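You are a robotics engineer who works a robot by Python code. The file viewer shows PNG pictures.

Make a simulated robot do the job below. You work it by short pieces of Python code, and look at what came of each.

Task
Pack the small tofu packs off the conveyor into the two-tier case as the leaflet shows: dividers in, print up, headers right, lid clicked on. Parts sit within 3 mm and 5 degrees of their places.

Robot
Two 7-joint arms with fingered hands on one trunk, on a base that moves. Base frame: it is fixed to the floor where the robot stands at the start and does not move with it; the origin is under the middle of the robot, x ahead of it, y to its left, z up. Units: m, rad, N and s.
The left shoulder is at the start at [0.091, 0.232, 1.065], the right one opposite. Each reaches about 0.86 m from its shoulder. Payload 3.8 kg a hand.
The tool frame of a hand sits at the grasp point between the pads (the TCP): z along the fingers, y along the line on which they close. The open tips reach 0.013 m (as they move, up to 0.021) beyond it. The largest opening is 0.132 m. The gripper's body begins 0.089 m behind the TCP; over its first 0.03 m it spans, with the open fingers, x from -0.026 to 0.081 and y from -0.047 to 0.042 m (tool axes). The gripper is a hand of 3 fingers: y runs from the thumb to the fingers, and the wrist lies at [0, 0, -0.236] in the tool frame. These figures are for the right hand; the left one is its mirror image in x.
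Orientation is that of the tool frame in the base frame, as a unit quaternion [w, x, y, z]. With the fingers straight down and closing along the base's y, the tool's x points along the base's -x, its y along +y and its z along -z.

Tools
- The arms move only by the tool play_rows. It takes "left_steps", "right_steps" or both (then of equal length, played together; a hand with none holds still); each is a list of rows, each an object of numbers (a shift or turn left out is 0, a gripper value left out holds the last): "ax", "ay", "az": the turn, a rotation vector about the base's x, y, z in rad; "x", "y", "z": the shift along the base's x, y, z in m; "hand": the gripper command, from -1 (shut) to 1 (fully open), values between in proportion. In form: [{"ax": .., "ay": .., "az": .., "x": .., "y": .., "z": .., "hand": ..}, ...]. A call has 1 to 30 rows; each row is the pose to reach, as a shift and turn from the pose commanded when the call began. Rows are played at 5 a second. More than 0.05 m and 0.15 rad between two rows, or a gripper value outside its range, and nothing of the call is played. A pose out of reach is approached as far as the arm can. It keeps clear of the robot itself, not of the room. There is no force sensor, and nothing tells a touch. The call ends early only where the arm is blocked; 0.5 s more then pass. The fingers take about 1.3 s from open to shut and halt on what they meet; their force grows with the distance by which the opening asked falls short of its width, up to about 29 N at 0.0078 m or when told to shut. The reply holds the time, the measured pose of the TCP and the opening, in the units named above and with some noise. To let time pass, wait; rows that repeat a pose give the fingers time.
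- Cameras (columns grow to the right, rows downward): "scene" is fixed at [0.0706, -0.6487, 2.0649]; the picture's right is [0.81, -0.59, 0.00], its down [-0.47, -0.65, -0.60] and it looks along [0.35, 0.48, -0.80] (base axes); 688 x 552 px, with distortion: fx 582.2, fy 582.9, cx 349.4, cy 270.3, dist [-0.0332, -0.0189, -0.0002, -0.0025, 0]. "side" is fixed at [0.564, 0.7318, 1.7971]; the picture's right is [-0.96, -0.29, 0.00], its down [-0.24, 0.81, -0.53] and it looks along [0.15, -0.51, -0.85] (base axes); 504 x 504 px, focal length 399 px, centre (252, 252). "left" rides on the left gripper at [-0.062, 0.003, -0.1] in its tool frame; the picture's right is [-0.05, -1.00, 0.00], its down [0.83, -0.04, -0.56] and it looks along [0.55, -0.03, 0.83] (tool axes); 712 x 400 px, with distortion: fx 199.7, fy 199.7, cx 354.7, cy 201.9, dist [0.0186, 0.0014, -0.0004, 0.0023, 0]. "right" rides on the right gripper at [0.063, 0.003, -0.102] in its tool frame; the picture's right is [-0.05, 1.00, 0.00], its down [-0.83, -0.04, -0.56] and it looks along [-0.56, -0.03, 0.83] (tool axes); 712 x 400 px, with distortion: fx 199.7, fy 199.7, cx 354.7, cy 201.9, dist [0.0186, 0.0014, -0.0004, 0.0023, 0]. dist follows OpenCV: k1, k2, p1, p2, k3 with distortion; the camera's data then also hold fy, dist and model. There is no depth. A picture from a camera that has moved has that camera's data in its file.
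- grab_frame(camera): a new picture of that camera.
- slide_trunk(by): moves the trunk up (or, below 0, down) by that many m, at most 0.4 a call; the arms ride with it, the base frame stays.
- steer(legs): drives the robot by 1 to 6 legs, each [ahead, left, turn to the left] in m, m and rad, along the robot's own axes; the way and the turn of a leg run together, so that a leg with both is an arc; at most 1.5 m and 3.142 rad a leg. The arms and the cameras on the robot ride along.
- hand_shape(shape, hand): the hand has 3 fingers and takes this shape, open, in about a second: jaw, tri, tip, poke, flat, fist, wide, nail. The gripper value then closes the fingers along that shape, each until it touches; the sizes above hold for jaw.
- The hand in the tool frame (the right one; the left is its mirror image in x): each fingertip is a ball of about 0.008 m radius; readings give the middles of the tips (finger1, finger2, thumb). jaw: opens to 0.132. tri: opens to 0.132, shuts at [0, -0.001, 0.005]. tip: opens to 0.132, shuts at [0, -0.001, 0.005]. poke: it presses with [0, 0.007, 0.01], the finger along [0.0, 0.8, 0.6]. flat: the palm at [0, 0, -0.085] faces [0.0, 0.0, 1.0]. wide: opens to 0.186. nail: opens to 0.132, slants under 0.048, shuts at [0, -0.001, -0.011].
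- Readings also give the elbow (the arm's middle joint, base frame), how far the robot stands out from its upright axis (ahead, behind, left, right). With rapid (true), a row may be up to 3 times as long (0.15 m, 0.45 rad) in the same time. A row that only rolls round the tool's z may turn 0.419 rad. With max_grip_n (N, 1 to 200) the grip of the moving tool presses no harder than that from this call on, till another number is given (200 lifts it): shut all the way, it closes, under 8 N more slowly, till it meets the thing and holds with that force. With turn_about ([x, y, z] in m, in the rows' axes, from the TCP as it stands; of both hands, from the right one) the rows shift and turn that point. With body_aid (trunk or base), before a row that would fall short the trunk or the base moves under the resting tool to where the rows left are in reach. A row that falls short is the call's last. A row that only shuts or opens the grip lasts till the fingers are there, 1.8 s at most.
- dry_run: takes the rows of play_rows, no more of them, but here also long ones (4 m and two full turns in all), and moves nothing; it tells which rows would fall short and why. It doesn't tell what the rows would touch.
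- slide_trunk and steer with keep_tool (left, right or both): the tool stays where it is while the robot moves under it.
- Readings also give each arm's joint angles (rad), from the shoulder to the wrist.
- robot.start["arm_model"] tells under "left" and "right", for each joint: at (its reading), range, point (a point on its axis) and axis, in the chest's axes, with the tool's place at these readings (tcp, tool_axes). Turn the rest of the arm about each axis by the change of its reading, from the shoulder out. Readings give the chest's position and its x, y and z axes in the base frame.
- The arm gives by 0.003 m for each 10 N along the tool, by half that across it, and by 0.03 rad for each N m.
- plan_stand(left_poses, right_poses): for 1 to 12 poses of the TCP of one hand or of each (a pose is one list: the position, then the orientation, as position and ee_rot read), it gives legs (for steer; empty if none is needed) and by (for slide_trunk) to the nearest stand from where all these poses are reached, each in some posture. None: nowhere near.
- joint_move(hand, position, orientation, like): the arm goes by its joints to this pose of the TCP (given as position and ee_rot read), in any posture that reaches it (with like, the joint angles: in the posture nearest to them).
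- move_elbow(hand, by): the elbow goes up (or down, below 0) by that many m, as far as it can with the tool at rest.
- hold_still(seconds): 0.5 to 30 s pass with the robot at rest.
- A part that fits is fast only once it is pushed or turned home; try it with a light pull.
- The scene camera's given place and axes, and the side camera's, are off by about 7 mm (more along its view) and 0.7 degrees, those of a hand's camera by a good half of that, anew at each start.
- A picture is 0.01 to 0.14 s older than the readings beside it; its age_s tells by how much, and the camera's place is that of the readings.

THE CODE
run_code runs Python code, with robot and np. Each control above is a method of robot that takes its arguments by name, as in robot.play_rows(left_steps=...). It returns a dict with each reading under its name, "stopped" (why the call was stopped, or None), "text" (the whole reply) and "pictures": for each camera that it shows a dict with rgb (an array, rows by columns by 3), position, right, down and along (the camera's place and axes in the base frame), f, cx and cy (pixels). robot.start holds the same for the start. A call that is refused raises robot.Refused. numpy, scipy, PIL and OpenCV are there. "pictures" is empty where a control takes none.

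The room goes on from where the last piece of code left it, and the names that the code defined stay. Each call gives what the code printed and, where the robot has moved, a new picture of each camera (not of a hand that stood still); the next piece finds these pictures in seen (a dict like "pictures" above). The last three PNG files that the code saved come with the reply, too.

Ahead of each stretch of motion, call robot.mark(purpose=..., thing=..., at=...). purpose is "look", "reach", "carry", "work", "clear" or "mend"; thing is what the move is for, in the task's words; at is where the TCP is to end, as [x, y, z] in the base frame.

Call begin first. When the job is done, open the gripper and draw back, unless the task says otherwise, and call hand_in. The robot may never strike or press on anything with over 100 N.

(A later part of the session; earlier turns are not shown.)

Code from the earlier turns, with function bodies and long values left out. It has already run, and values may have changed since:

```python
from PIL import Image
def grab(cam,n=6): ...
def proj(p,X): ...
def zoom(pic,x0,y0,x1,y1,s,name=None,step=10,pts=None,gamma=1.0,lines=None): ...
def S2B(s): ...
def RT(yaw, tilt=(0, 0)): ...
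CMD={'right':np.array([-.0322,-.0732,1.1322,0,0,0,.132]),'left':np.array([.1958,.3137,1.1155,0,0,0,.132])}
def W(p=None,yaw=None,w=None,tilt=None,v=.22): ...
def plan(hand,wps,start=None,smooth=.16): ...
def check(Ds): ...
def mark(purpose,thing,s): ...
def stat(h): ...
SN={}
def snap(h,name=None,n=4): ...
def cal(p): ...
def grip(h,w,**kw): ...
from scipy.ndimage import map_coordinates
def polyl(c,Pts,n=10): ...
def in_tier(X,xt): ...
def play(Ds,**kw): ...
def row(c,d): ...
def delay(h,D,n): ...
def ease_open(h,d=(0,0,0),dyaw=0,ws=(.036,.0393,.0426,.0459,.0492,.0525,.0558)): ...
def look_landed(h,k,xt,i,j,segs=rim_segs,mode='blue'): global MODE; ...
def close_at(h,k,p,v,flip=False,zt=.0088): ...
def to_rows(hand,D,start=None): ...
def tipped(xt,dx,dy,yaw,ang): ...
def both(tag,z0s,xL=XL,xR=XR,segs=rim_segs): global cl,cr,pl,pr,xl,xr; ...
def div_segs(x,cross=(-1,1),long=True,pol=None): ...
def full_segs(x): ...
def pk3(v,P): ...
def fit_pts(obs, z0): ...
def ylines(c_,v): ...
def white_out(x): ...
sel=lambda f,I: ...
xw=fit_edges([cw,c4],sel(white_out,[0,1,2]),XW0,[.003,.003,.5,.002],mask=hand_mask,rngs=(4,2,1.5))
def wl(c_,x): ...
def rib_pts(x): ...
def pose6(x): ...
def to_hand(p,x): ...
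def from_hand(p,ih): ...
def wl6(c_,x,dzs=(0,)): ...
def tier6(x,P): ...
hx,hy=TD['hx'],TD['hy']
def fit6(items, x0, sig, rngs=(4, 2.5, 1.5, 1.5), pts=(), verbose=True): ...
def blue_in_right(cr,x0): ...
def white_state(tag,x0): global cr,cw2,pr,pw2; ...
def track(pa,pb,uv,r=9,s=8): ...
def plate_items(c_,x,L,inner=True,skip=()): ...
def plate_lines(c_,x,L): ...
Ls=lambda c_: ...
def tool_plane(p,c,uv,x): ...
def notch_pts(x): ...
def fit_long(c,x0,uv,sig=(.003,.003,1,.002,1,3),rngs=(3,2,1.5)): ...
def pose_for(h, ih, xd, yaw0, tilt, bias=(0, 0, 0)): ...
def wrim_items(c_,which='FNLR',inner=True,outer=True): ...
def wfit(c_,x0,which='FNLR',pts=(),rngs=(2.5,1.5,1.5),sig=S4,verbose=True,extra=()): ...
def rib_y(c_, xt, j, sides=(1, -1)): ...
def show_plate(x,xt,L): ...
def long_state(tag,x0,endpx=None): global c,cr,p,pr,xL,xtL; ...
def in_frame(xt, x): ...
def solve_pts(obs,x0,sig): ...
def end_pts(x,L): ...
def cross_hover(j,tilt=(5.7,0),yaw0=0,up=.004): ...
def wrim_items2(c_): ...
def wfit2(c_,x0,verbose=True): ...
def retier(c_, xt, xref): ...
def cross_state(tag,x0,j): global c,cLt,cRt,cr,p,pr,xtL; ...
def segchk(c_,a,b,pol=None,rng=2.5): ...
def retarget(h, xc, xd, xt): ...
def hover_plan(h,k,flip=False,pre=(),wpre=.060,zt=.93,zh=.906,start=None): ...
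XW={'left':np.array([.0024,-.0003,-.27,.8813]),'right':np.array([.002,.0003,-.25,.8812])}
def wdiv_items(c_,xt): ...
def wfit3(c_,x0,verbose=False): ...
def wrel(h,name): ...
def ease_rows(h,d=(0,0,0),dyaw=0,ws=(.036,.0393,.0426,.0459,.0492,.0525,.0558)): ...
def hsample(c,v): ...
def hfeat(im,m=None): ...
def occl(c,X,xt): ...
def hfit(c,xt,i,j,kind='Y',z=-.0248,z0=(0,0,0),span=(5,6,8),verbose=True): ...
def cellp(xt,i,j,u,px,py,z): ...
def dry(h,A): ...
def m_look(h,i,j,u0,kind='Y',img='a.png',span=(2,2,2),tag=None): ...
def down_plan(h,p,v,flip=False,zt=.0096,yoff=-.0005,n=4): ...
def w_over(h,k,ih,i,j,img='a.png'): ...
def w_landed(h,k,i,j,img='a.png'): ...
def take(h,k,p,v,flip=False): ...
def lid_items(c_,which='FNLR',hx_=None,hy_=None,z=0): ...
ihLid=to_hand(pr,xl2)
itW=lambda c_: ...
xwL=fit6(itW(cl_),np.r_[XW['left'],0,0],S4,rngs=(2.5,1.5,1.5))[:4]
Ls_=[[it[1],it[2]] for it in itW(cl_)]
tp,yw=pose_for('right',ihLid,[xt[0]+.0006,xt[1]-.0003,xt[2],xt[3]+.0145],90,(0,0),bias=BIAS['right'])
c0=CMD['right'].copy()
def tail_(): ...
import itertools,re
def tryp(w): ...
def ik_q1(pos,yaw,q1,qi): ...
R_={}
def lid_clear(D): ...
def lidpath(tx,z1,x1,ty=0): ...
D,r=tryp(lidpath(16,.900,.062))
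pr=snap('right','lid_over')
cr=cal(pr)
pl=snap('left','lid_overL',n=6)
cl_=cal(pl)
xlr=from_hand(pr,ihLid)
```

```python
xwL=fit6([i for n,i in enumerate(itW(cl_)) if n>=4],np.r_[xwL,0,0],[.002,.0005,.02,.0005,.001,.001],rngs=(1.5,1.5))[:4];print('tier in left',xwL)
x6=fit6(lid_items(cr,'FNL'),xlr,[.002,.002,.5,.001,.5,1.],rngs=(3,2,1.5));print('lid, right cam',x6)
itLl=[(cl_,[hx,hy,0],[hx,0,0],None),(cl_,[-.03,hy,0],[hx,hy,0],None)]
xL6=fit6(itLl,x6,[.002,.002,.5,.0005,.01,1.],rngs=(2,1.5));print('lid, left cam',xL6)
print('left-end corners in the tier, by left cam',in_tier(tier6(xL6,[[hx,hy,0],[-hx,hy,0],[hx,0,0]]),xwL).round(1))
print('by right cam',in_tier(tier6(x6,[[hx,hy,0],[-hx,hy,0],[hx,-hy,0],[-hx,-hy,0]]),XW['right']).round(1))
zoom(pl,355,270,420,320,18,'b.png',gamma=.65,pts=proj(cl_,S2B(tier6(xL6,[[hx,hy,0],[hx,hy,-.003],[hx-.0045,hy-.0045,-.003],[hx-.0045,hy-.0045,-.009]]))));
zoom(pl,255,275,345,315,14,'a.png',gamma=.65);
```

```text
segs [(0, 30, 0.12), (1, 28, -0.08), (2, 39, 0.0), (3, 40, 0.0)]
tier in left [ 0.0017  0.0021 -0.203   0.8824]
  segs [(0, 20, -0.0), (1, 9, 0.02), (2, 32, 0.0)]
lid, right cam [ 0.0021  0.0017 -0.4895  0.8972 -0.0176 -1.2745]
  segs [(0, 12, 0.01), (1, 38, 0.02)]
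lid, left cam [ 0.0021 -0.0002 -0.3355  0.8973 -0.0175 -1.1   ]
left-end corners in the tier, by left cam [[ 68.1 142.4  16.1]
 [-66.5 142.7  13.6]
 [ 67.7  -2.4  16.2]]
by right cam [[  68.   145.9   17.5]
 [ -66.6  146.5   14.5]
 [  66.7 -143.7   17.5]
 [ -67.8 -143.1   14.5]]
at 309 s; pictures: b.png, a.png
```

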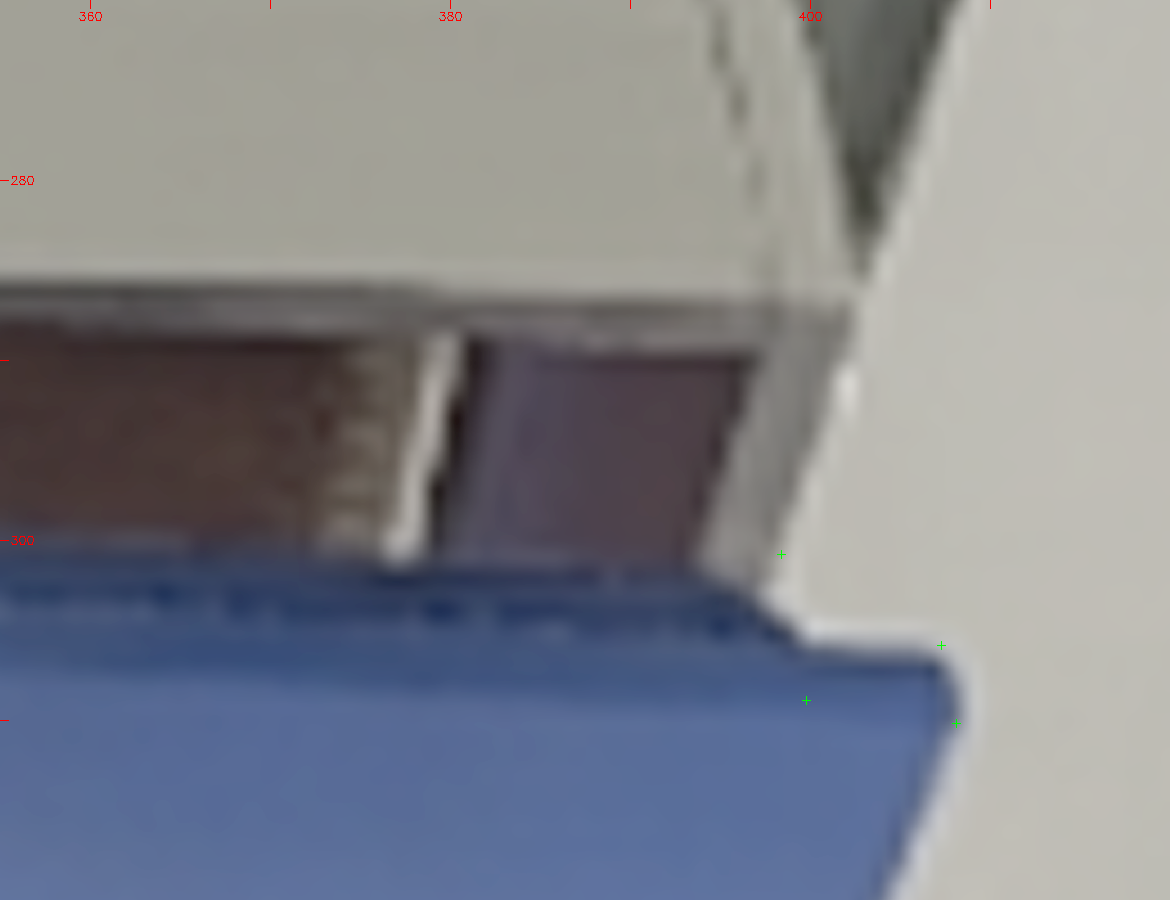

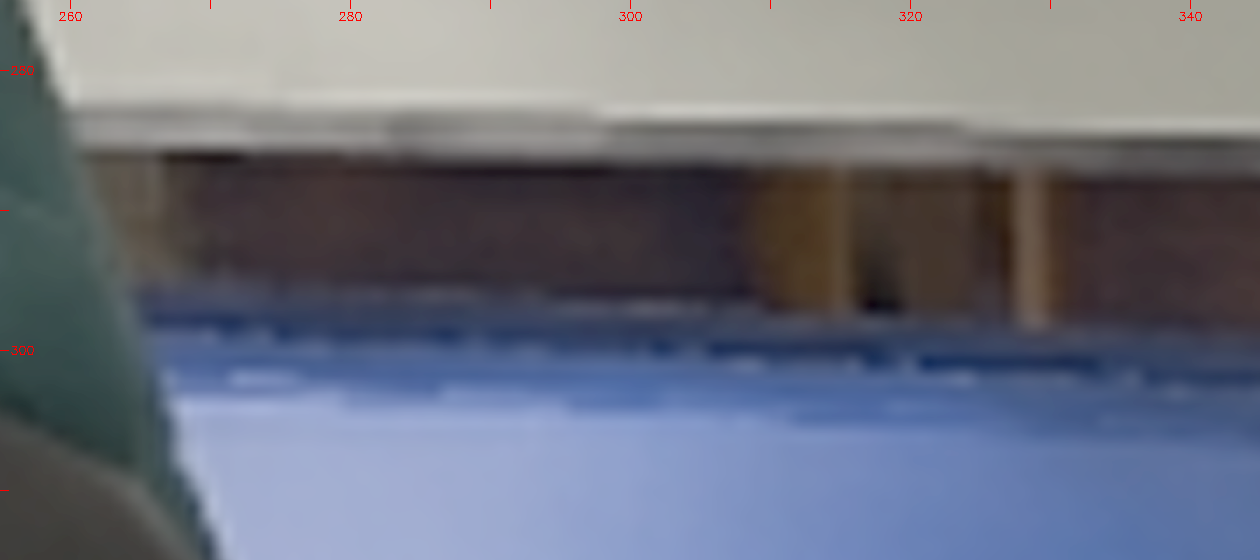

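```python
xm=np.array([.0002,.0008,-.19,.016,0,-1.15]);A=retarget('right',xm,[0,0,0,.013,0,0],XW['right']);print(A)
c0=CMD['right'].copy()
play({'right':np.array([(c0+A)/2,A]+[row(A,[0,0,-d]) for d in(2,4,6,8,9.5)])});stat('right')
def lid_look(tag,dz):
    global pr,cr,pl,cl_,xw,x6
    pr=snap('right',tag);cr=cal(pr);pl=snap('left',tag+'L',n=6);cl_=cal(pl)
    xw=fit6([i for n,i in enumerate(itW(cl_)) if n>=6],np.r_[xwL,0,0],[.002,.00001,.001,.003,.001,.001],rngs=(3,1.5),verbose=False)[:4];print('tier in left',xw)
    x6=fit6(lid_items(cr,'FNL'),from_hand(pr,ihLid),[.002,.002,.5,.002,.5,1.],rngs=(4,2,1.5),verbose=False);print('lid, right cam',x6,'in hand',(to_hand(pr,x6)[0]*1000).round(1))
    zoom(pl,245,235,420,310,8,'b.png',gamma=.7,pts=proj(cl_,S2B(tier6(xwL,[[s*hx,hy,z] for s in(-.8,1) for z in(-.037,0,.003)]))))
lid_look('lid_in',.0035)
```

```text
[ 0.0015 -0.0003  0.9085 90.0819  0.0012  1.15    0.    ]
t 310.8 right cmd [ 0.0015 -0.0003  0.899  90.0819  0.0012  1.15    0.    ] err mm [ 2.3 -0.8  1.5] deg [-0.08 -0.18 -0.16] w 0.0116 
  tips [[0.0123, 0.0125, 0.0043], [-0.0123, 0.013, 0.0043], [0.0, -0.0128, 0.004]] q [2.079, 0.707, -1.093, 2.164, 1.787, -1.707, -1.201] chest z 1.0483
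snap lid_in read [ 2.3 -0.8  1.5] [-0.08 -0.18 -0.16] cam [2.3 0.4 2.6] [-0.01 -0.15 -0.08]
snap lid_inL read [-0.7 -1.2 -0.1] [-0.1   0.24 -0.08] cam [-0.8 -1.9  1.8] [-0.15  0.22  0.09]
tier in left [ 0.0013  0.0021 -0.203   0.8826]
lid, right cam [ 0.0033 -0.0008 -0.3597  0.8861 -0.2281 -0.0884] in hand [ 0.3  0.2 15. ]
at 311 s; pictures: scene, right, side, b.png
```

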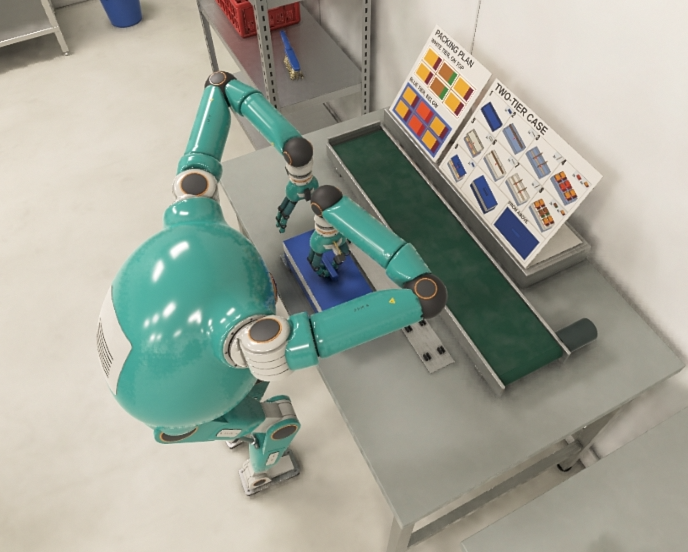

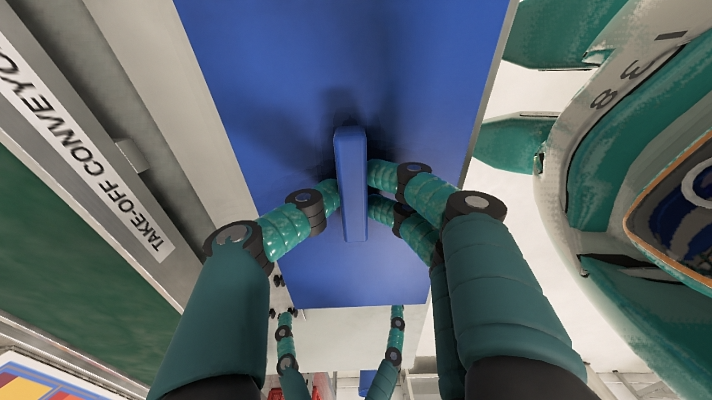

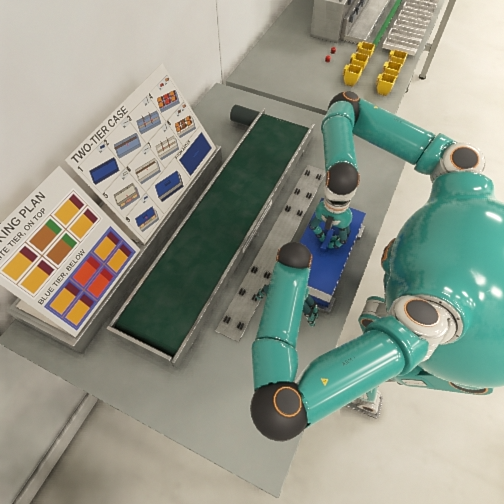

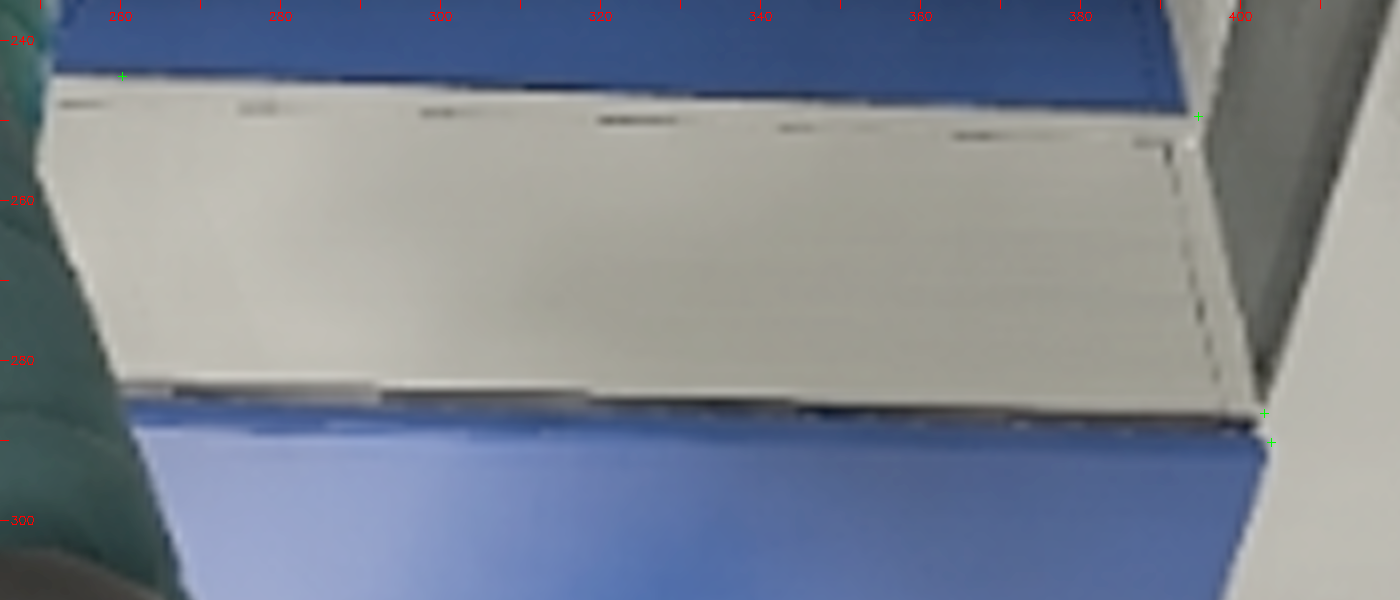

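```python
c0=CMD['right'].copy();zL=c0[2];mark('work','lid',c0[:3]-[0,0,.002])
play({'right':np.array([row(c0,[0,0,-d]) for d in(1.5,3,4.5,6,7.5,8.5)])});stat('right')
lid_look('lid_press',.003)
```

```text
t 312.3 right cmd [ 0.0015 -0.0003  0.8905 90.0819  0.0012  1.15    0.    ] err mm [0.7 0.6 8.4] deg [ 0.26 -0.32 -0.01] w 0.0119 
  tips [[0.0119, 0.0135, 0.0037], [-0.0123, 0.013, 0.0043], [0.0, -0.0129, 0.0028]] q [2.073, 0.709, -1.094, 2.169, 1.778, -1.703, -1.199] chest z 1.0483
snap lid_press read [0.7 0.6 8.4] [ 0.26 -0.32 -0.01] cam [2.5 0.5 8. ] [ 0.24 -0.35 -0.11]
snap lid_pressL read [-1.2 -1.1 -0.2] [-0.1   0.24 -0.08] cam [-0.7 -2.1  1.3] [-0.18  0.19  0.05]
tier in left [ 0.0015  0.0021 -0.203   0.8826]
lid, right cam [ 0.0027  0.0001 -0.2541  0.8846 -0.1355 -0.0361] in hand [ 0.3  0.2 14.1]
at 312 s; pictures: scene, side, b.png
```

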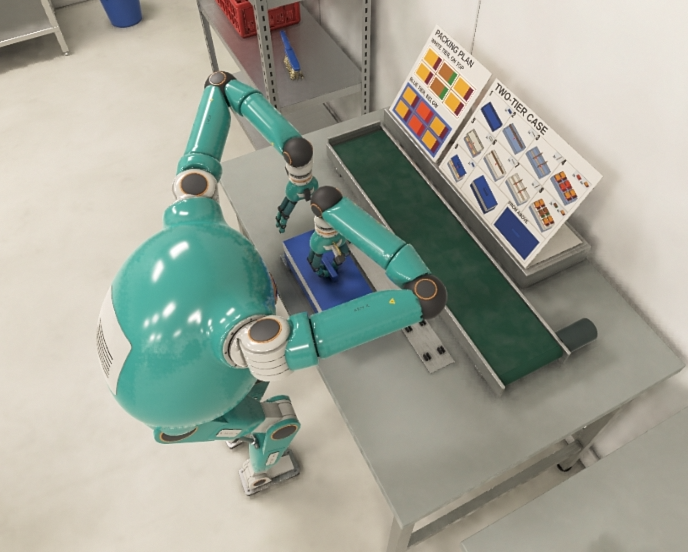

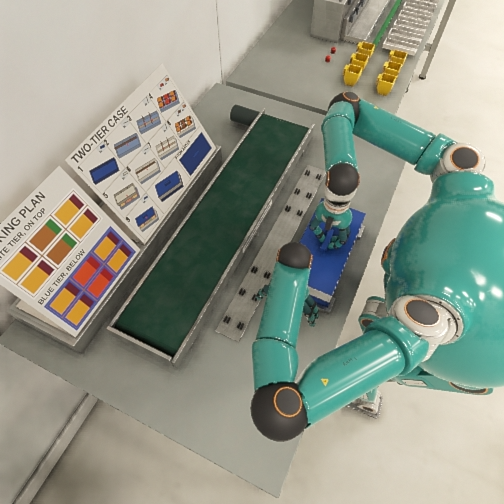

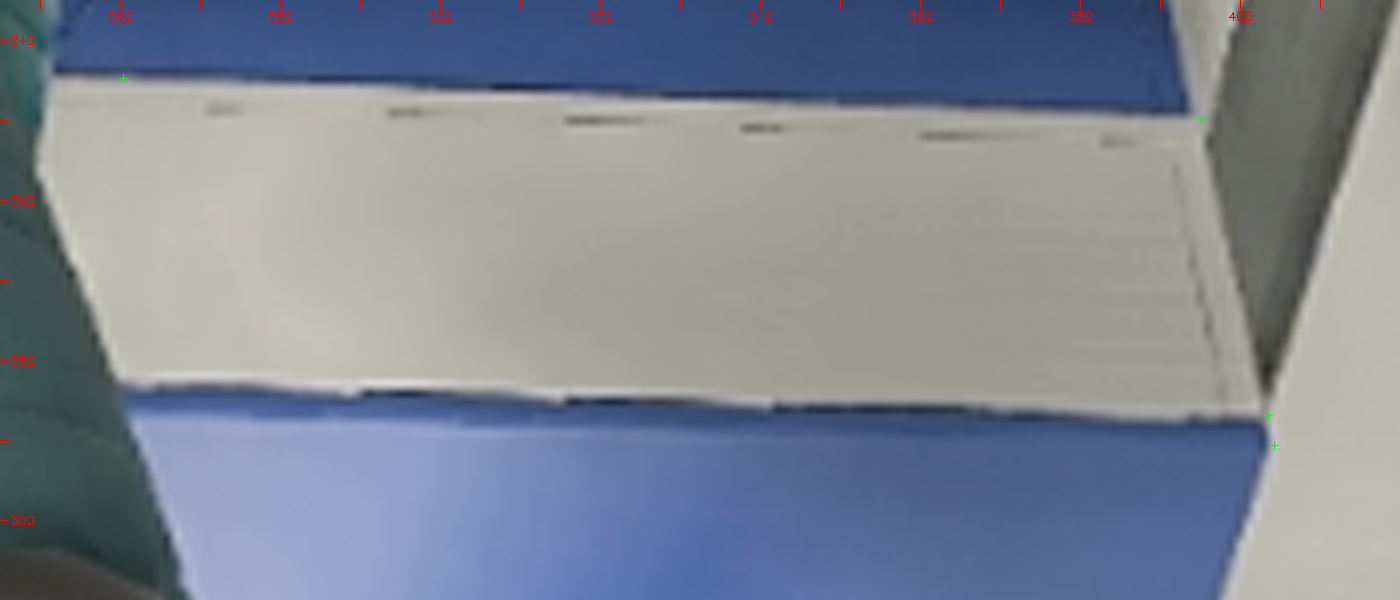

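```python
c0=CMD['right'].copy();mark('work','lid',[c0[0],c0[1],.9028])
D=np.repeat(c0[None],6,0);D[:,2]=[.894,.897,.8993,.9008,.902,.9028];play({'right':D});stat('right')
lid_look('lid_pull',.003)
```

```text
t 313.8 right cmd [ 0.0015 -0.0003  0.9028 90.0819  0.0012  1.15    0.    ] err mm [ 0.7  0.  -2.1] deg [-0.17 -0.11 -0.  ] w 0.0111 
  tips [[0.0118, 0.0132, 0.0049], [-0.0123, 0.013, 0.0043], [0.0002, -0.0139, 0.0031]] q [2.075, 0.707, -1.101, 2.164, 1.785, -1.7, -1.204] chest z 1.0511
snap lid_pull read [ 0.7  0.  -2.1] [-0.17 -0.11 -0.  ] cam [ 2.7 -0.3 -1.3] [-0.05 -0.03 -0.11]
snap lid_pullL read [-0.5 -1.4 -0.3] [-0.1   0.24 -0.08] cam [-0.7 -0.9  1.8] [-0.04  0.14 -0.02]
tier in left [ 0.0014  0.0021 -0.203   0.883 ]
lid, right cam [ 0.0027 -0.0006 -0.3291  0.8855 -0.1929  0.2449] in hand [ 0.2  0.1 15.7]
at 314 s; pictures: scene, side, b.png
```

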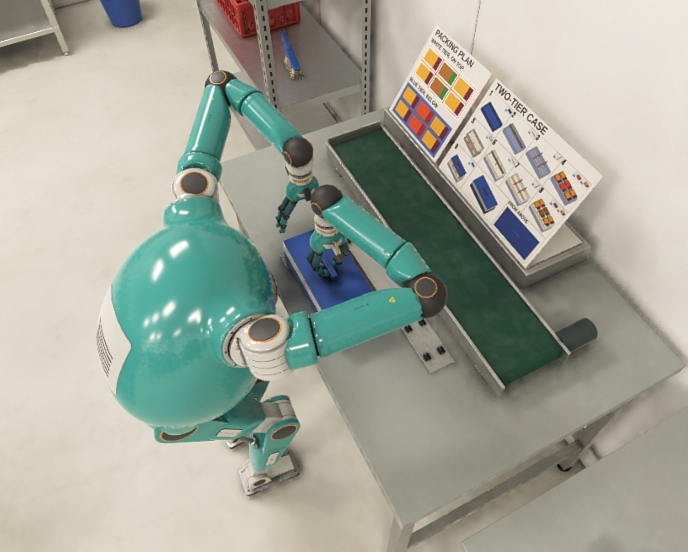

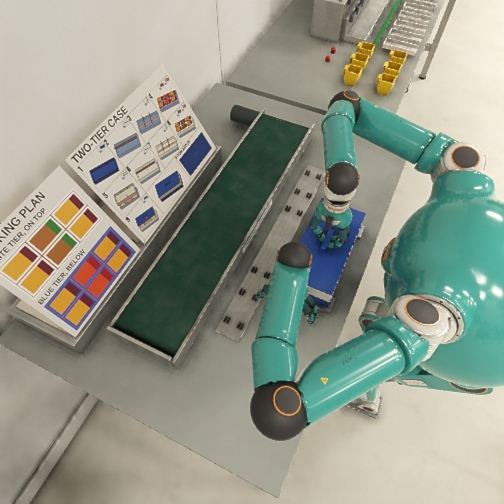

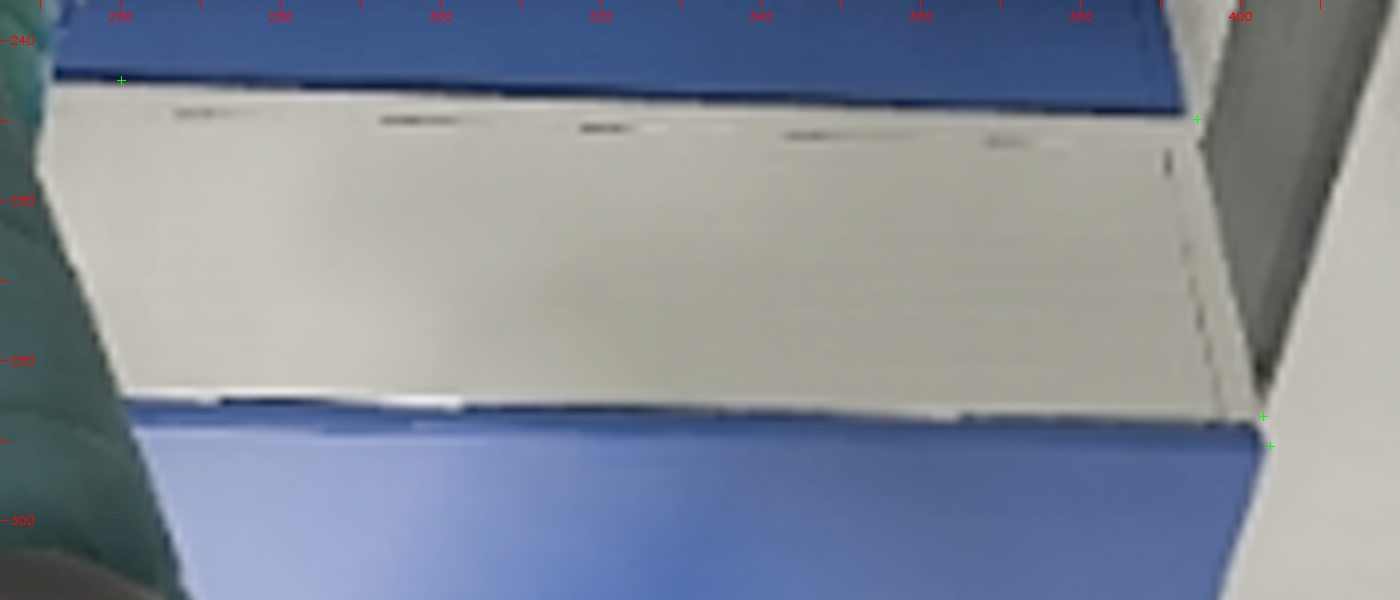

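```python
def prof(k,u0,u1):
    im=SN[k]['rgb'].astype(np.float32);us=np.arange(u0,u1);vs=np.arange(205,300,.1)
    return vs,np.array([np.mean([map_coordinates(im[...,ch],[vs+(u-330)*.031,np.full_like(vs,u)],order=3,mode='nearest') for u in us],0) for ch in range(3)])
for u0,u1 in((268,300),(305,350),(355,388)):
    print('cols',u0,u1)
    for k in('left_obs','lid_overL','lid_inL','lid_pressL','lid_pullL'):
        vs,P=prof(k,u0,u1);gR=np.gradient(P[0],vs);gC=np.gradient(P[2]-P[0],vs);f=lambda g,a,b:vs[(vs>a)&(vs<b)][np.argmax(g[(vs>a)&(vs<b)])]
        print('  %-11s blue foot %.1f white bottom %.1f white top %.1f lid begins %.1f lid top edge %.1f'%(k,f(gC,214,226),f(gR,242,251),f(-gR,281,290),f(gC,281,292),f(gR,288,295)))
ims=[zoom(SN[k],300,238,404,296,5,gamma=.8) for k in('lid_inL','lid_pressL','lid_pullL')];Image.fromarray(np.hstack(ims)).save('a.png')
```

```text
cols 268 300
  left_obs    blue foot 217.9 white bottom 246.5 white top 288.5 lid begins 284.3 lid top edge 291.4
  lid_overL   blue foot 217.9 white bottom 246.7 white top 287.3 lid begins 284.2 lid top edge 288.9
  lid_inL     blue foot 217.9 white bottom 246.8 white top 284.4 lid begins 287.1 lid top edge 290.8
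  lid_pressL  blue foot 218.1 white bottom 247.0 white top 284.7 lid begins 285.4 lid top edge 288.8
  lid_pullL   blue foot 217.9 white bottom 247.8 white top 286.3 lid begins 286.9 lid top edge 290.4
cols 305 350
  left_obs    blue foot 219.9 white bottom 246.9 white top 286.9 lid begins 281.1 lid top edge 288.5
  lid_overL   blue foot 220.0 white bottom 247.0 white top 284.2 lid begins 284.1 lid top edge 288.7
  lid_inL     blue foot 220.1 white bottom 247.2 white top 284.4 lid begins 286.9 lid top edge 290.1
  lid_pressL  blue foot 220.2 white bottom 247.3 white top 284.9 lid begins 285.4 lid top edge 288.9
  lid_pullL   blue foot 220.1 white bottom 247.9 white top 285.8 lid begins 286.4 lid top edge 289.5
cols 355 388
  left_obs    blue foot 226.0 white bottom 247.2 white top 286.9 lid begins 281.1 lid top edge 288.4
  lid_overL   blue foot 226.0 white bottom 247.3 white top 284.4 lid begins 284.4 lid top edge 288.6
  lid_inL     blue foot 226.0 white bottom 247.5 white top 284.6 lid begins 286.9 lid top edge 290.1
  lid_pressL  blue foot 226.0 white bottom 247.6 white top 284.7 lid begins 285.4 lid top edge 288.4
  lid_pullL   blue foot 226.0 white bottom 247.9 white top 285.5 lid begins 286.2 lid top edge 289.3
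at 314 s; pictures: a.png
```

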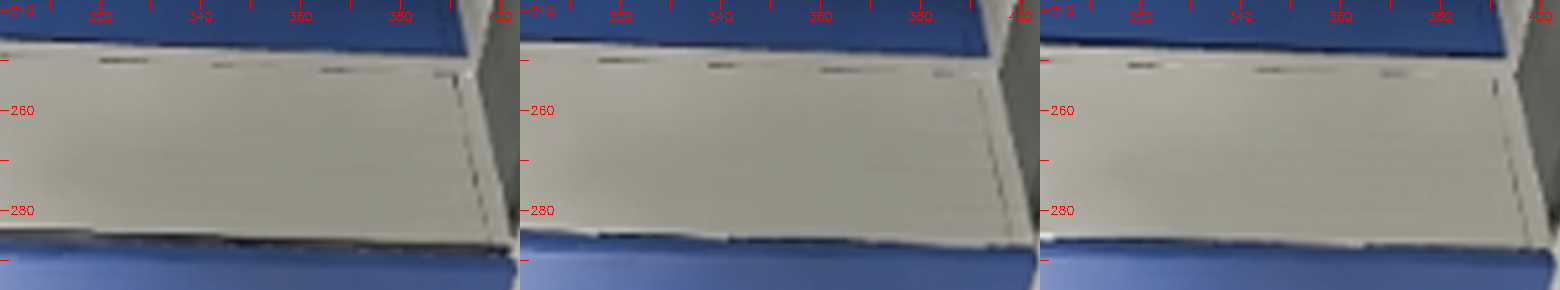

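```python
c0=CMD['right'].copy();mark('work','lid',[c0[0],c0[1],.8985])
D=np.repeat(c0[None],7,0);D[:,2]=[.9005,.898,.8955,.8935,.8935,.8965,.8992];play({'right':D});stat('right')
mark('clear','lid',[.05,-.24,.945])
grip('right',.04);stat('right')
pl=snap('left','lid_freeL',n=6)
for u0,u1 in((268,300),(305,350),(355,388)):
    for k in('lid_pressL','lid_freeL'):
        vs,P=prof(k,u0,u1);gR=np.gradient(P[0],vs);gC=np.gradient(P[2]-P[0],vs);f=lambda g,a,b:vs[(vs>a)&(vs<b)][np.argmax(g[(vs>a)&(vs<b)])]
        print('  %-11s blue foot %.1f white bottom %.1f white top %.1f lid begins %.1f lid top edge %.1f'%(k,f(gC,214,226),f(gR,242,251),f(-gR,281,290),f(gC,281,292),f(gR,288,295)))
zoom(pl,240,205,425,345,7,'b.png',gamma=.8);
```

```text
t 315.6 right cmd [ 0.0015 -0.0003  0.8992 90.0819  0.0012  1.15    0.    ] err mm [ 1.2  0.9 -0.7] deg [-0.08 -0.18 -0.  ] w 0.0119 
  tips [[0.0118, 0.0132, 0.0049], [-0.0123, 0.013, 0.0043], [0.0004, -0.0124, 0.0038]] q [2.072, 0.705, -1.103, 2.166, 1.778, -1.7, -1.203] chest z 1.0511
t 316.8 right cmd [ 0.0015 -0.0003  0.8992 90.0819  0.0012  1.15    0.04  ] err mm [ 1.1  0.8 -0.9] deg [-0.17 -0.11 -0.  ] w 0.0396 
  tips [[0.0116, 0.0272, 0.0053], [-0.0128, 0.0268, 0.0048], [-0.0004, -0.029, 0.004]] q [2.07, 0.707, -1.103, 2.166, 1.778, -1.698, -1.203] chest z 1.0511
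snap lid_freeL read [-0.8 -1.4 -0.4] [-0.1   0.24 -0.08] cam [-1.  -0.8  1.7] [-0.04  0.15 -0.01]
  lid_pressL  blue foot 218.1 white bottom 247.0 white top 284.7 lid begins 285.4 lid top edge 288.8
  lid_freeL   blue foot 217.9 white bottom 247.0 white top 284.8 lid begins 285.5 lid top edge 288.9
  lid_pressL  blue foot 220.2 white bottom 247.3 white top 284.9 lid begins 285.4 lid top edge 288.9
  lid_freeL   blue foot 220.1 white bottom 247.3 white top 285.0 lid begins 285.5 lid top edge 288.9
  lid_pressL  blue foot 226.0 white bottom 247.6 white top 284.7 lid begins 285.4 lid top edge 288.4
  lid_freeL   blue foot 226.0 white bottom 247.6 white top 284.9 lid begins 285.5 lid top edge 288.4
at 317 s; pictures: scene, right, side, b.png
```

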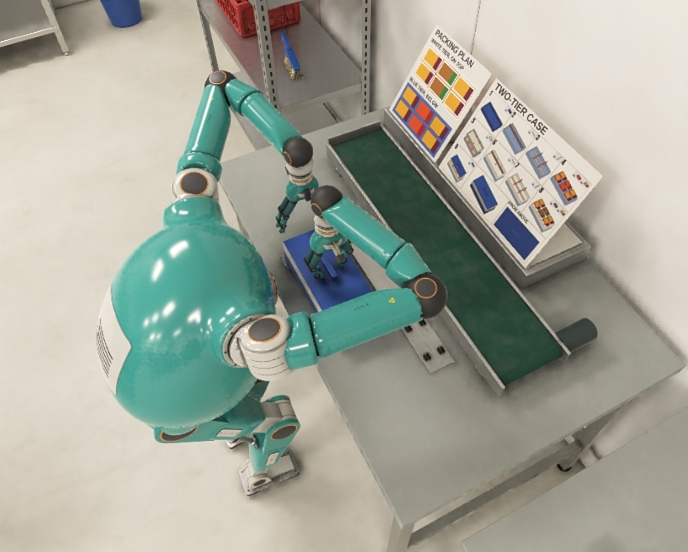

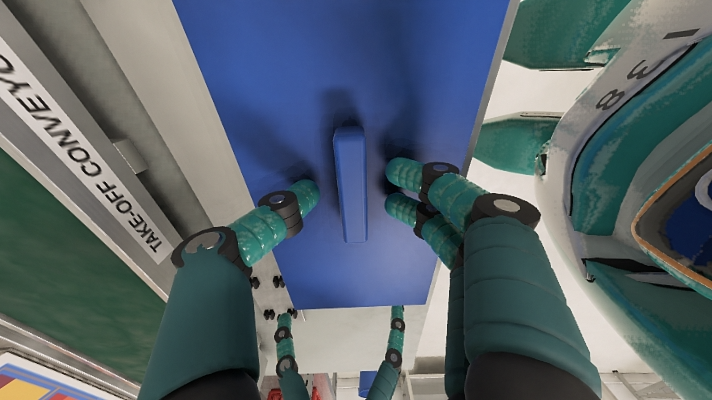

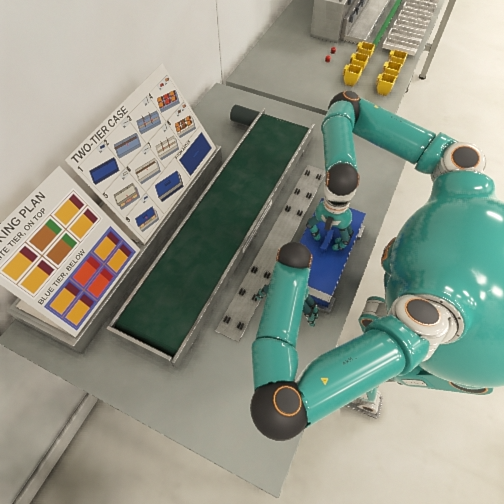

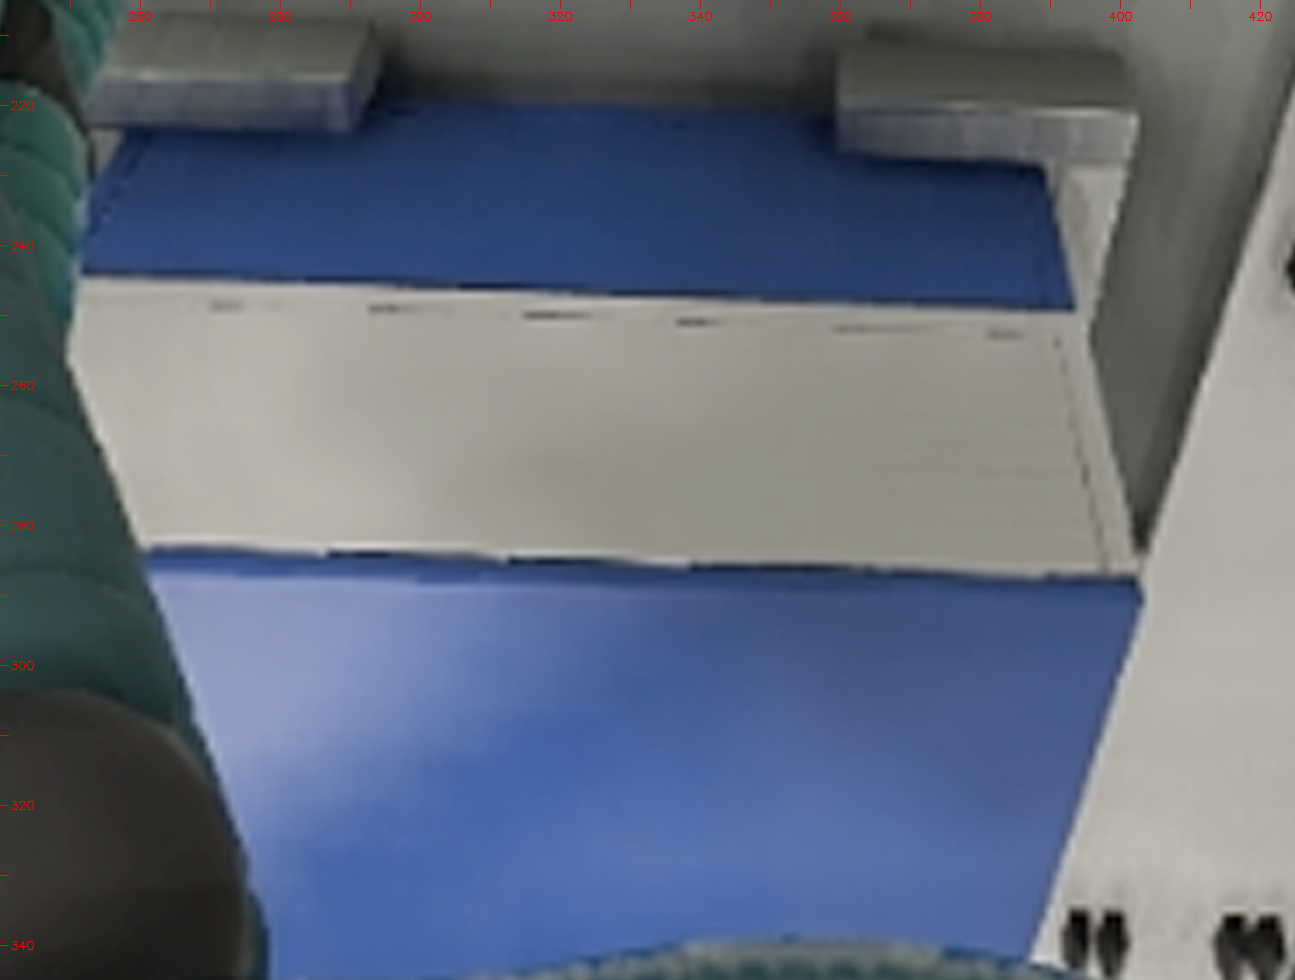

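```python
c0=CMD['right'].copy();cl=CMD['left'].copy()
DR=plan('right',[W([c0[0],c0[1],.94],v=.12,w=.06),W([.02,-.1,.955],tilt=(0,0),w=.132),W([.05,-.245,.94],v=.2)])
DL=plan('left',[W([.05,.27,.94],v=.15)])
check({'right':DR,'left':DL});play({'right':DR,'left':DL});stat('right');stat('left')
pr=snap('right','endR',n=6);cr=cal(pr);q=proj(cr,S2B([[.002,-.145,.865]]))[0]
zoom(pr,q[0]-95,q[1]-65,q[0]+95,q[1]+65,7,'b.png',gamma=.8);
sc=grab('scene',4);zoom(sc,260,200,410,360,6,'a.png');
```

```text
t 319.5 right cmd [ 0.05   -0.245   0.94   90.0819  0.      0.      0.132 ] err mm [-0.9 -0.1 -1.6] deg [ 0.07  0.09 -0.  ] w 0.1319 
  tips [[0.0124, 0.0738, 0.005], [-0.0119, 0.0739, 0.0054], [0.0014, -0.0746, 0.0045]] q [1.848, 1.59, -0.883, 2.293, 1.962, -1.721, -1.93] chest z 1.048
t 319.5 left cmd [ 0.05   0.27   0.94  90.     0.     0.     0.132] err mm [-0.1  0.1 -0.3] deg [-0.19  0.31 -0.08] w 0.1313 
  tips [[-0.0123, 0.0742, 0.005], [0.0123, 0.0738, 0.0049], [-0.0001, -0.0747, 0.0036]] q [2.11, 1.712, -1.22, 2.292, -1.162, 1.63, 1.089] chest z 1.048
snap endR read [-0.9 -0.1 -1.6] [ 0.07  0.09 -0.  ] cam [ 1.4 -0.1 -0.4] [ 0.11  0.11 -0.1 ]
at 320 s; pictures: scene, right, left, side, b.png, a.png
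```

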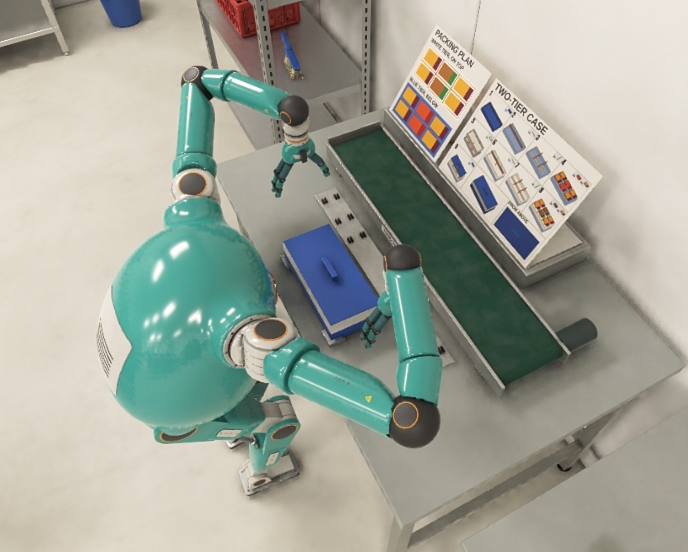

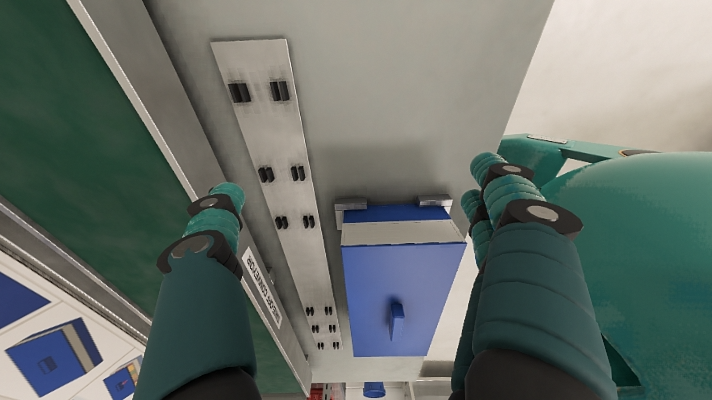

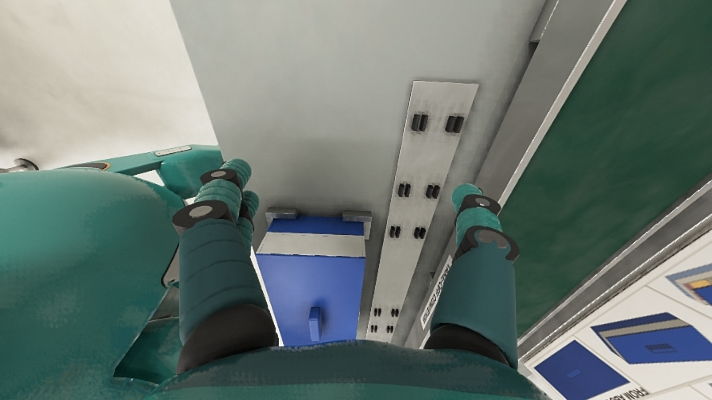

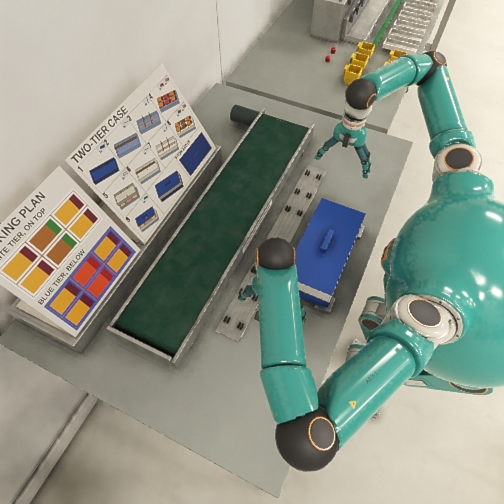

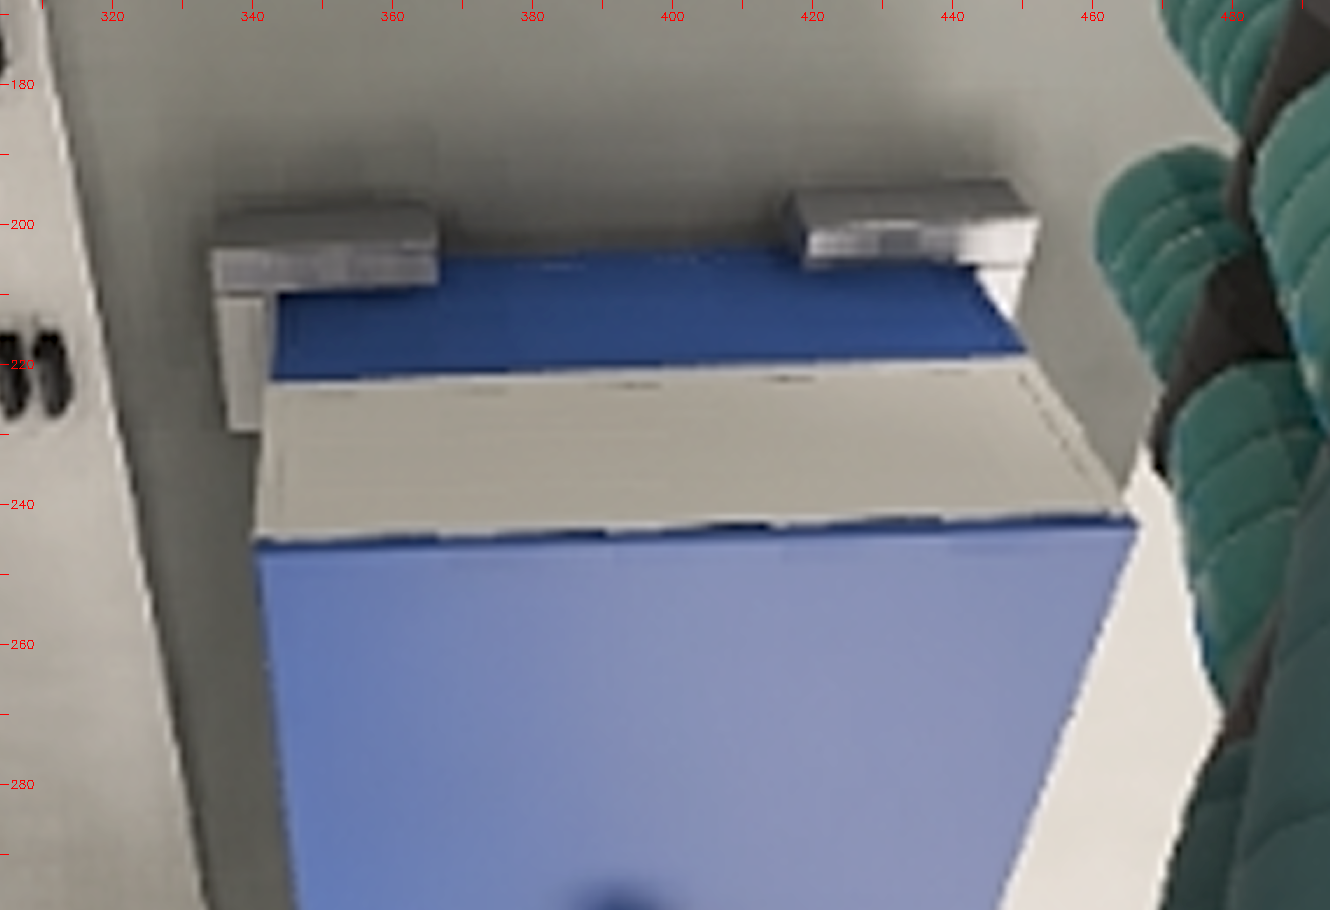

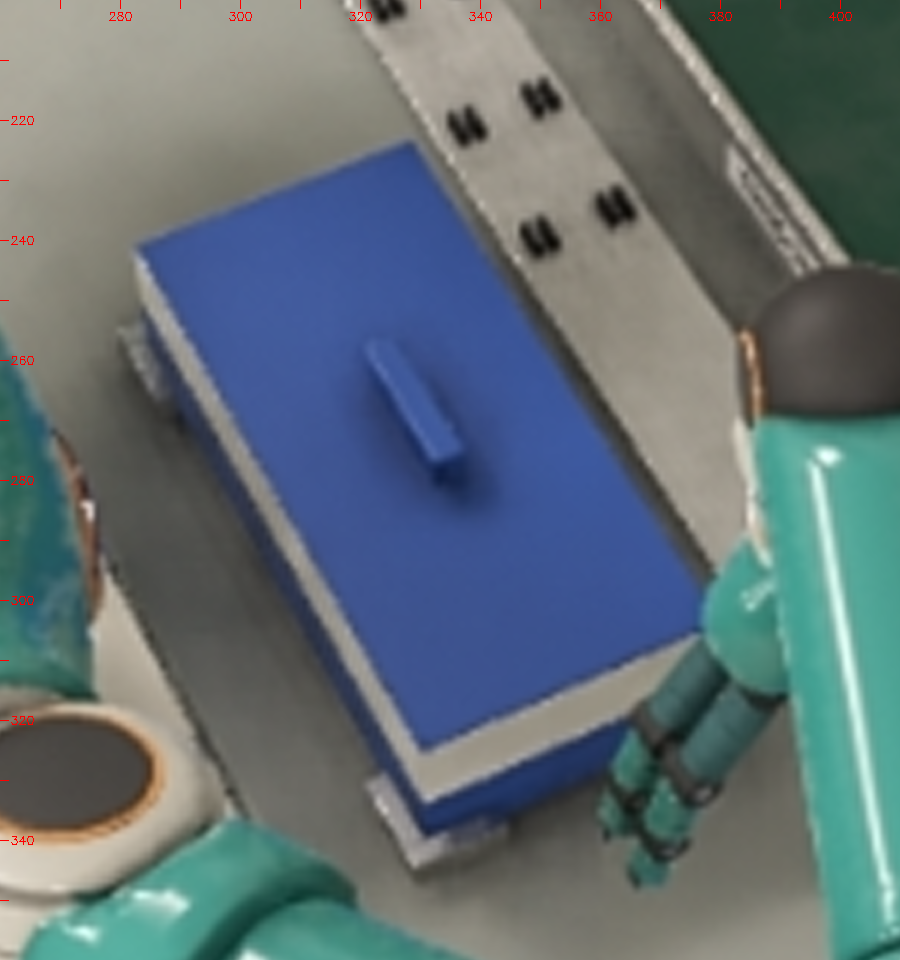

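Request:
hand_in()

```text
Handed in.
```

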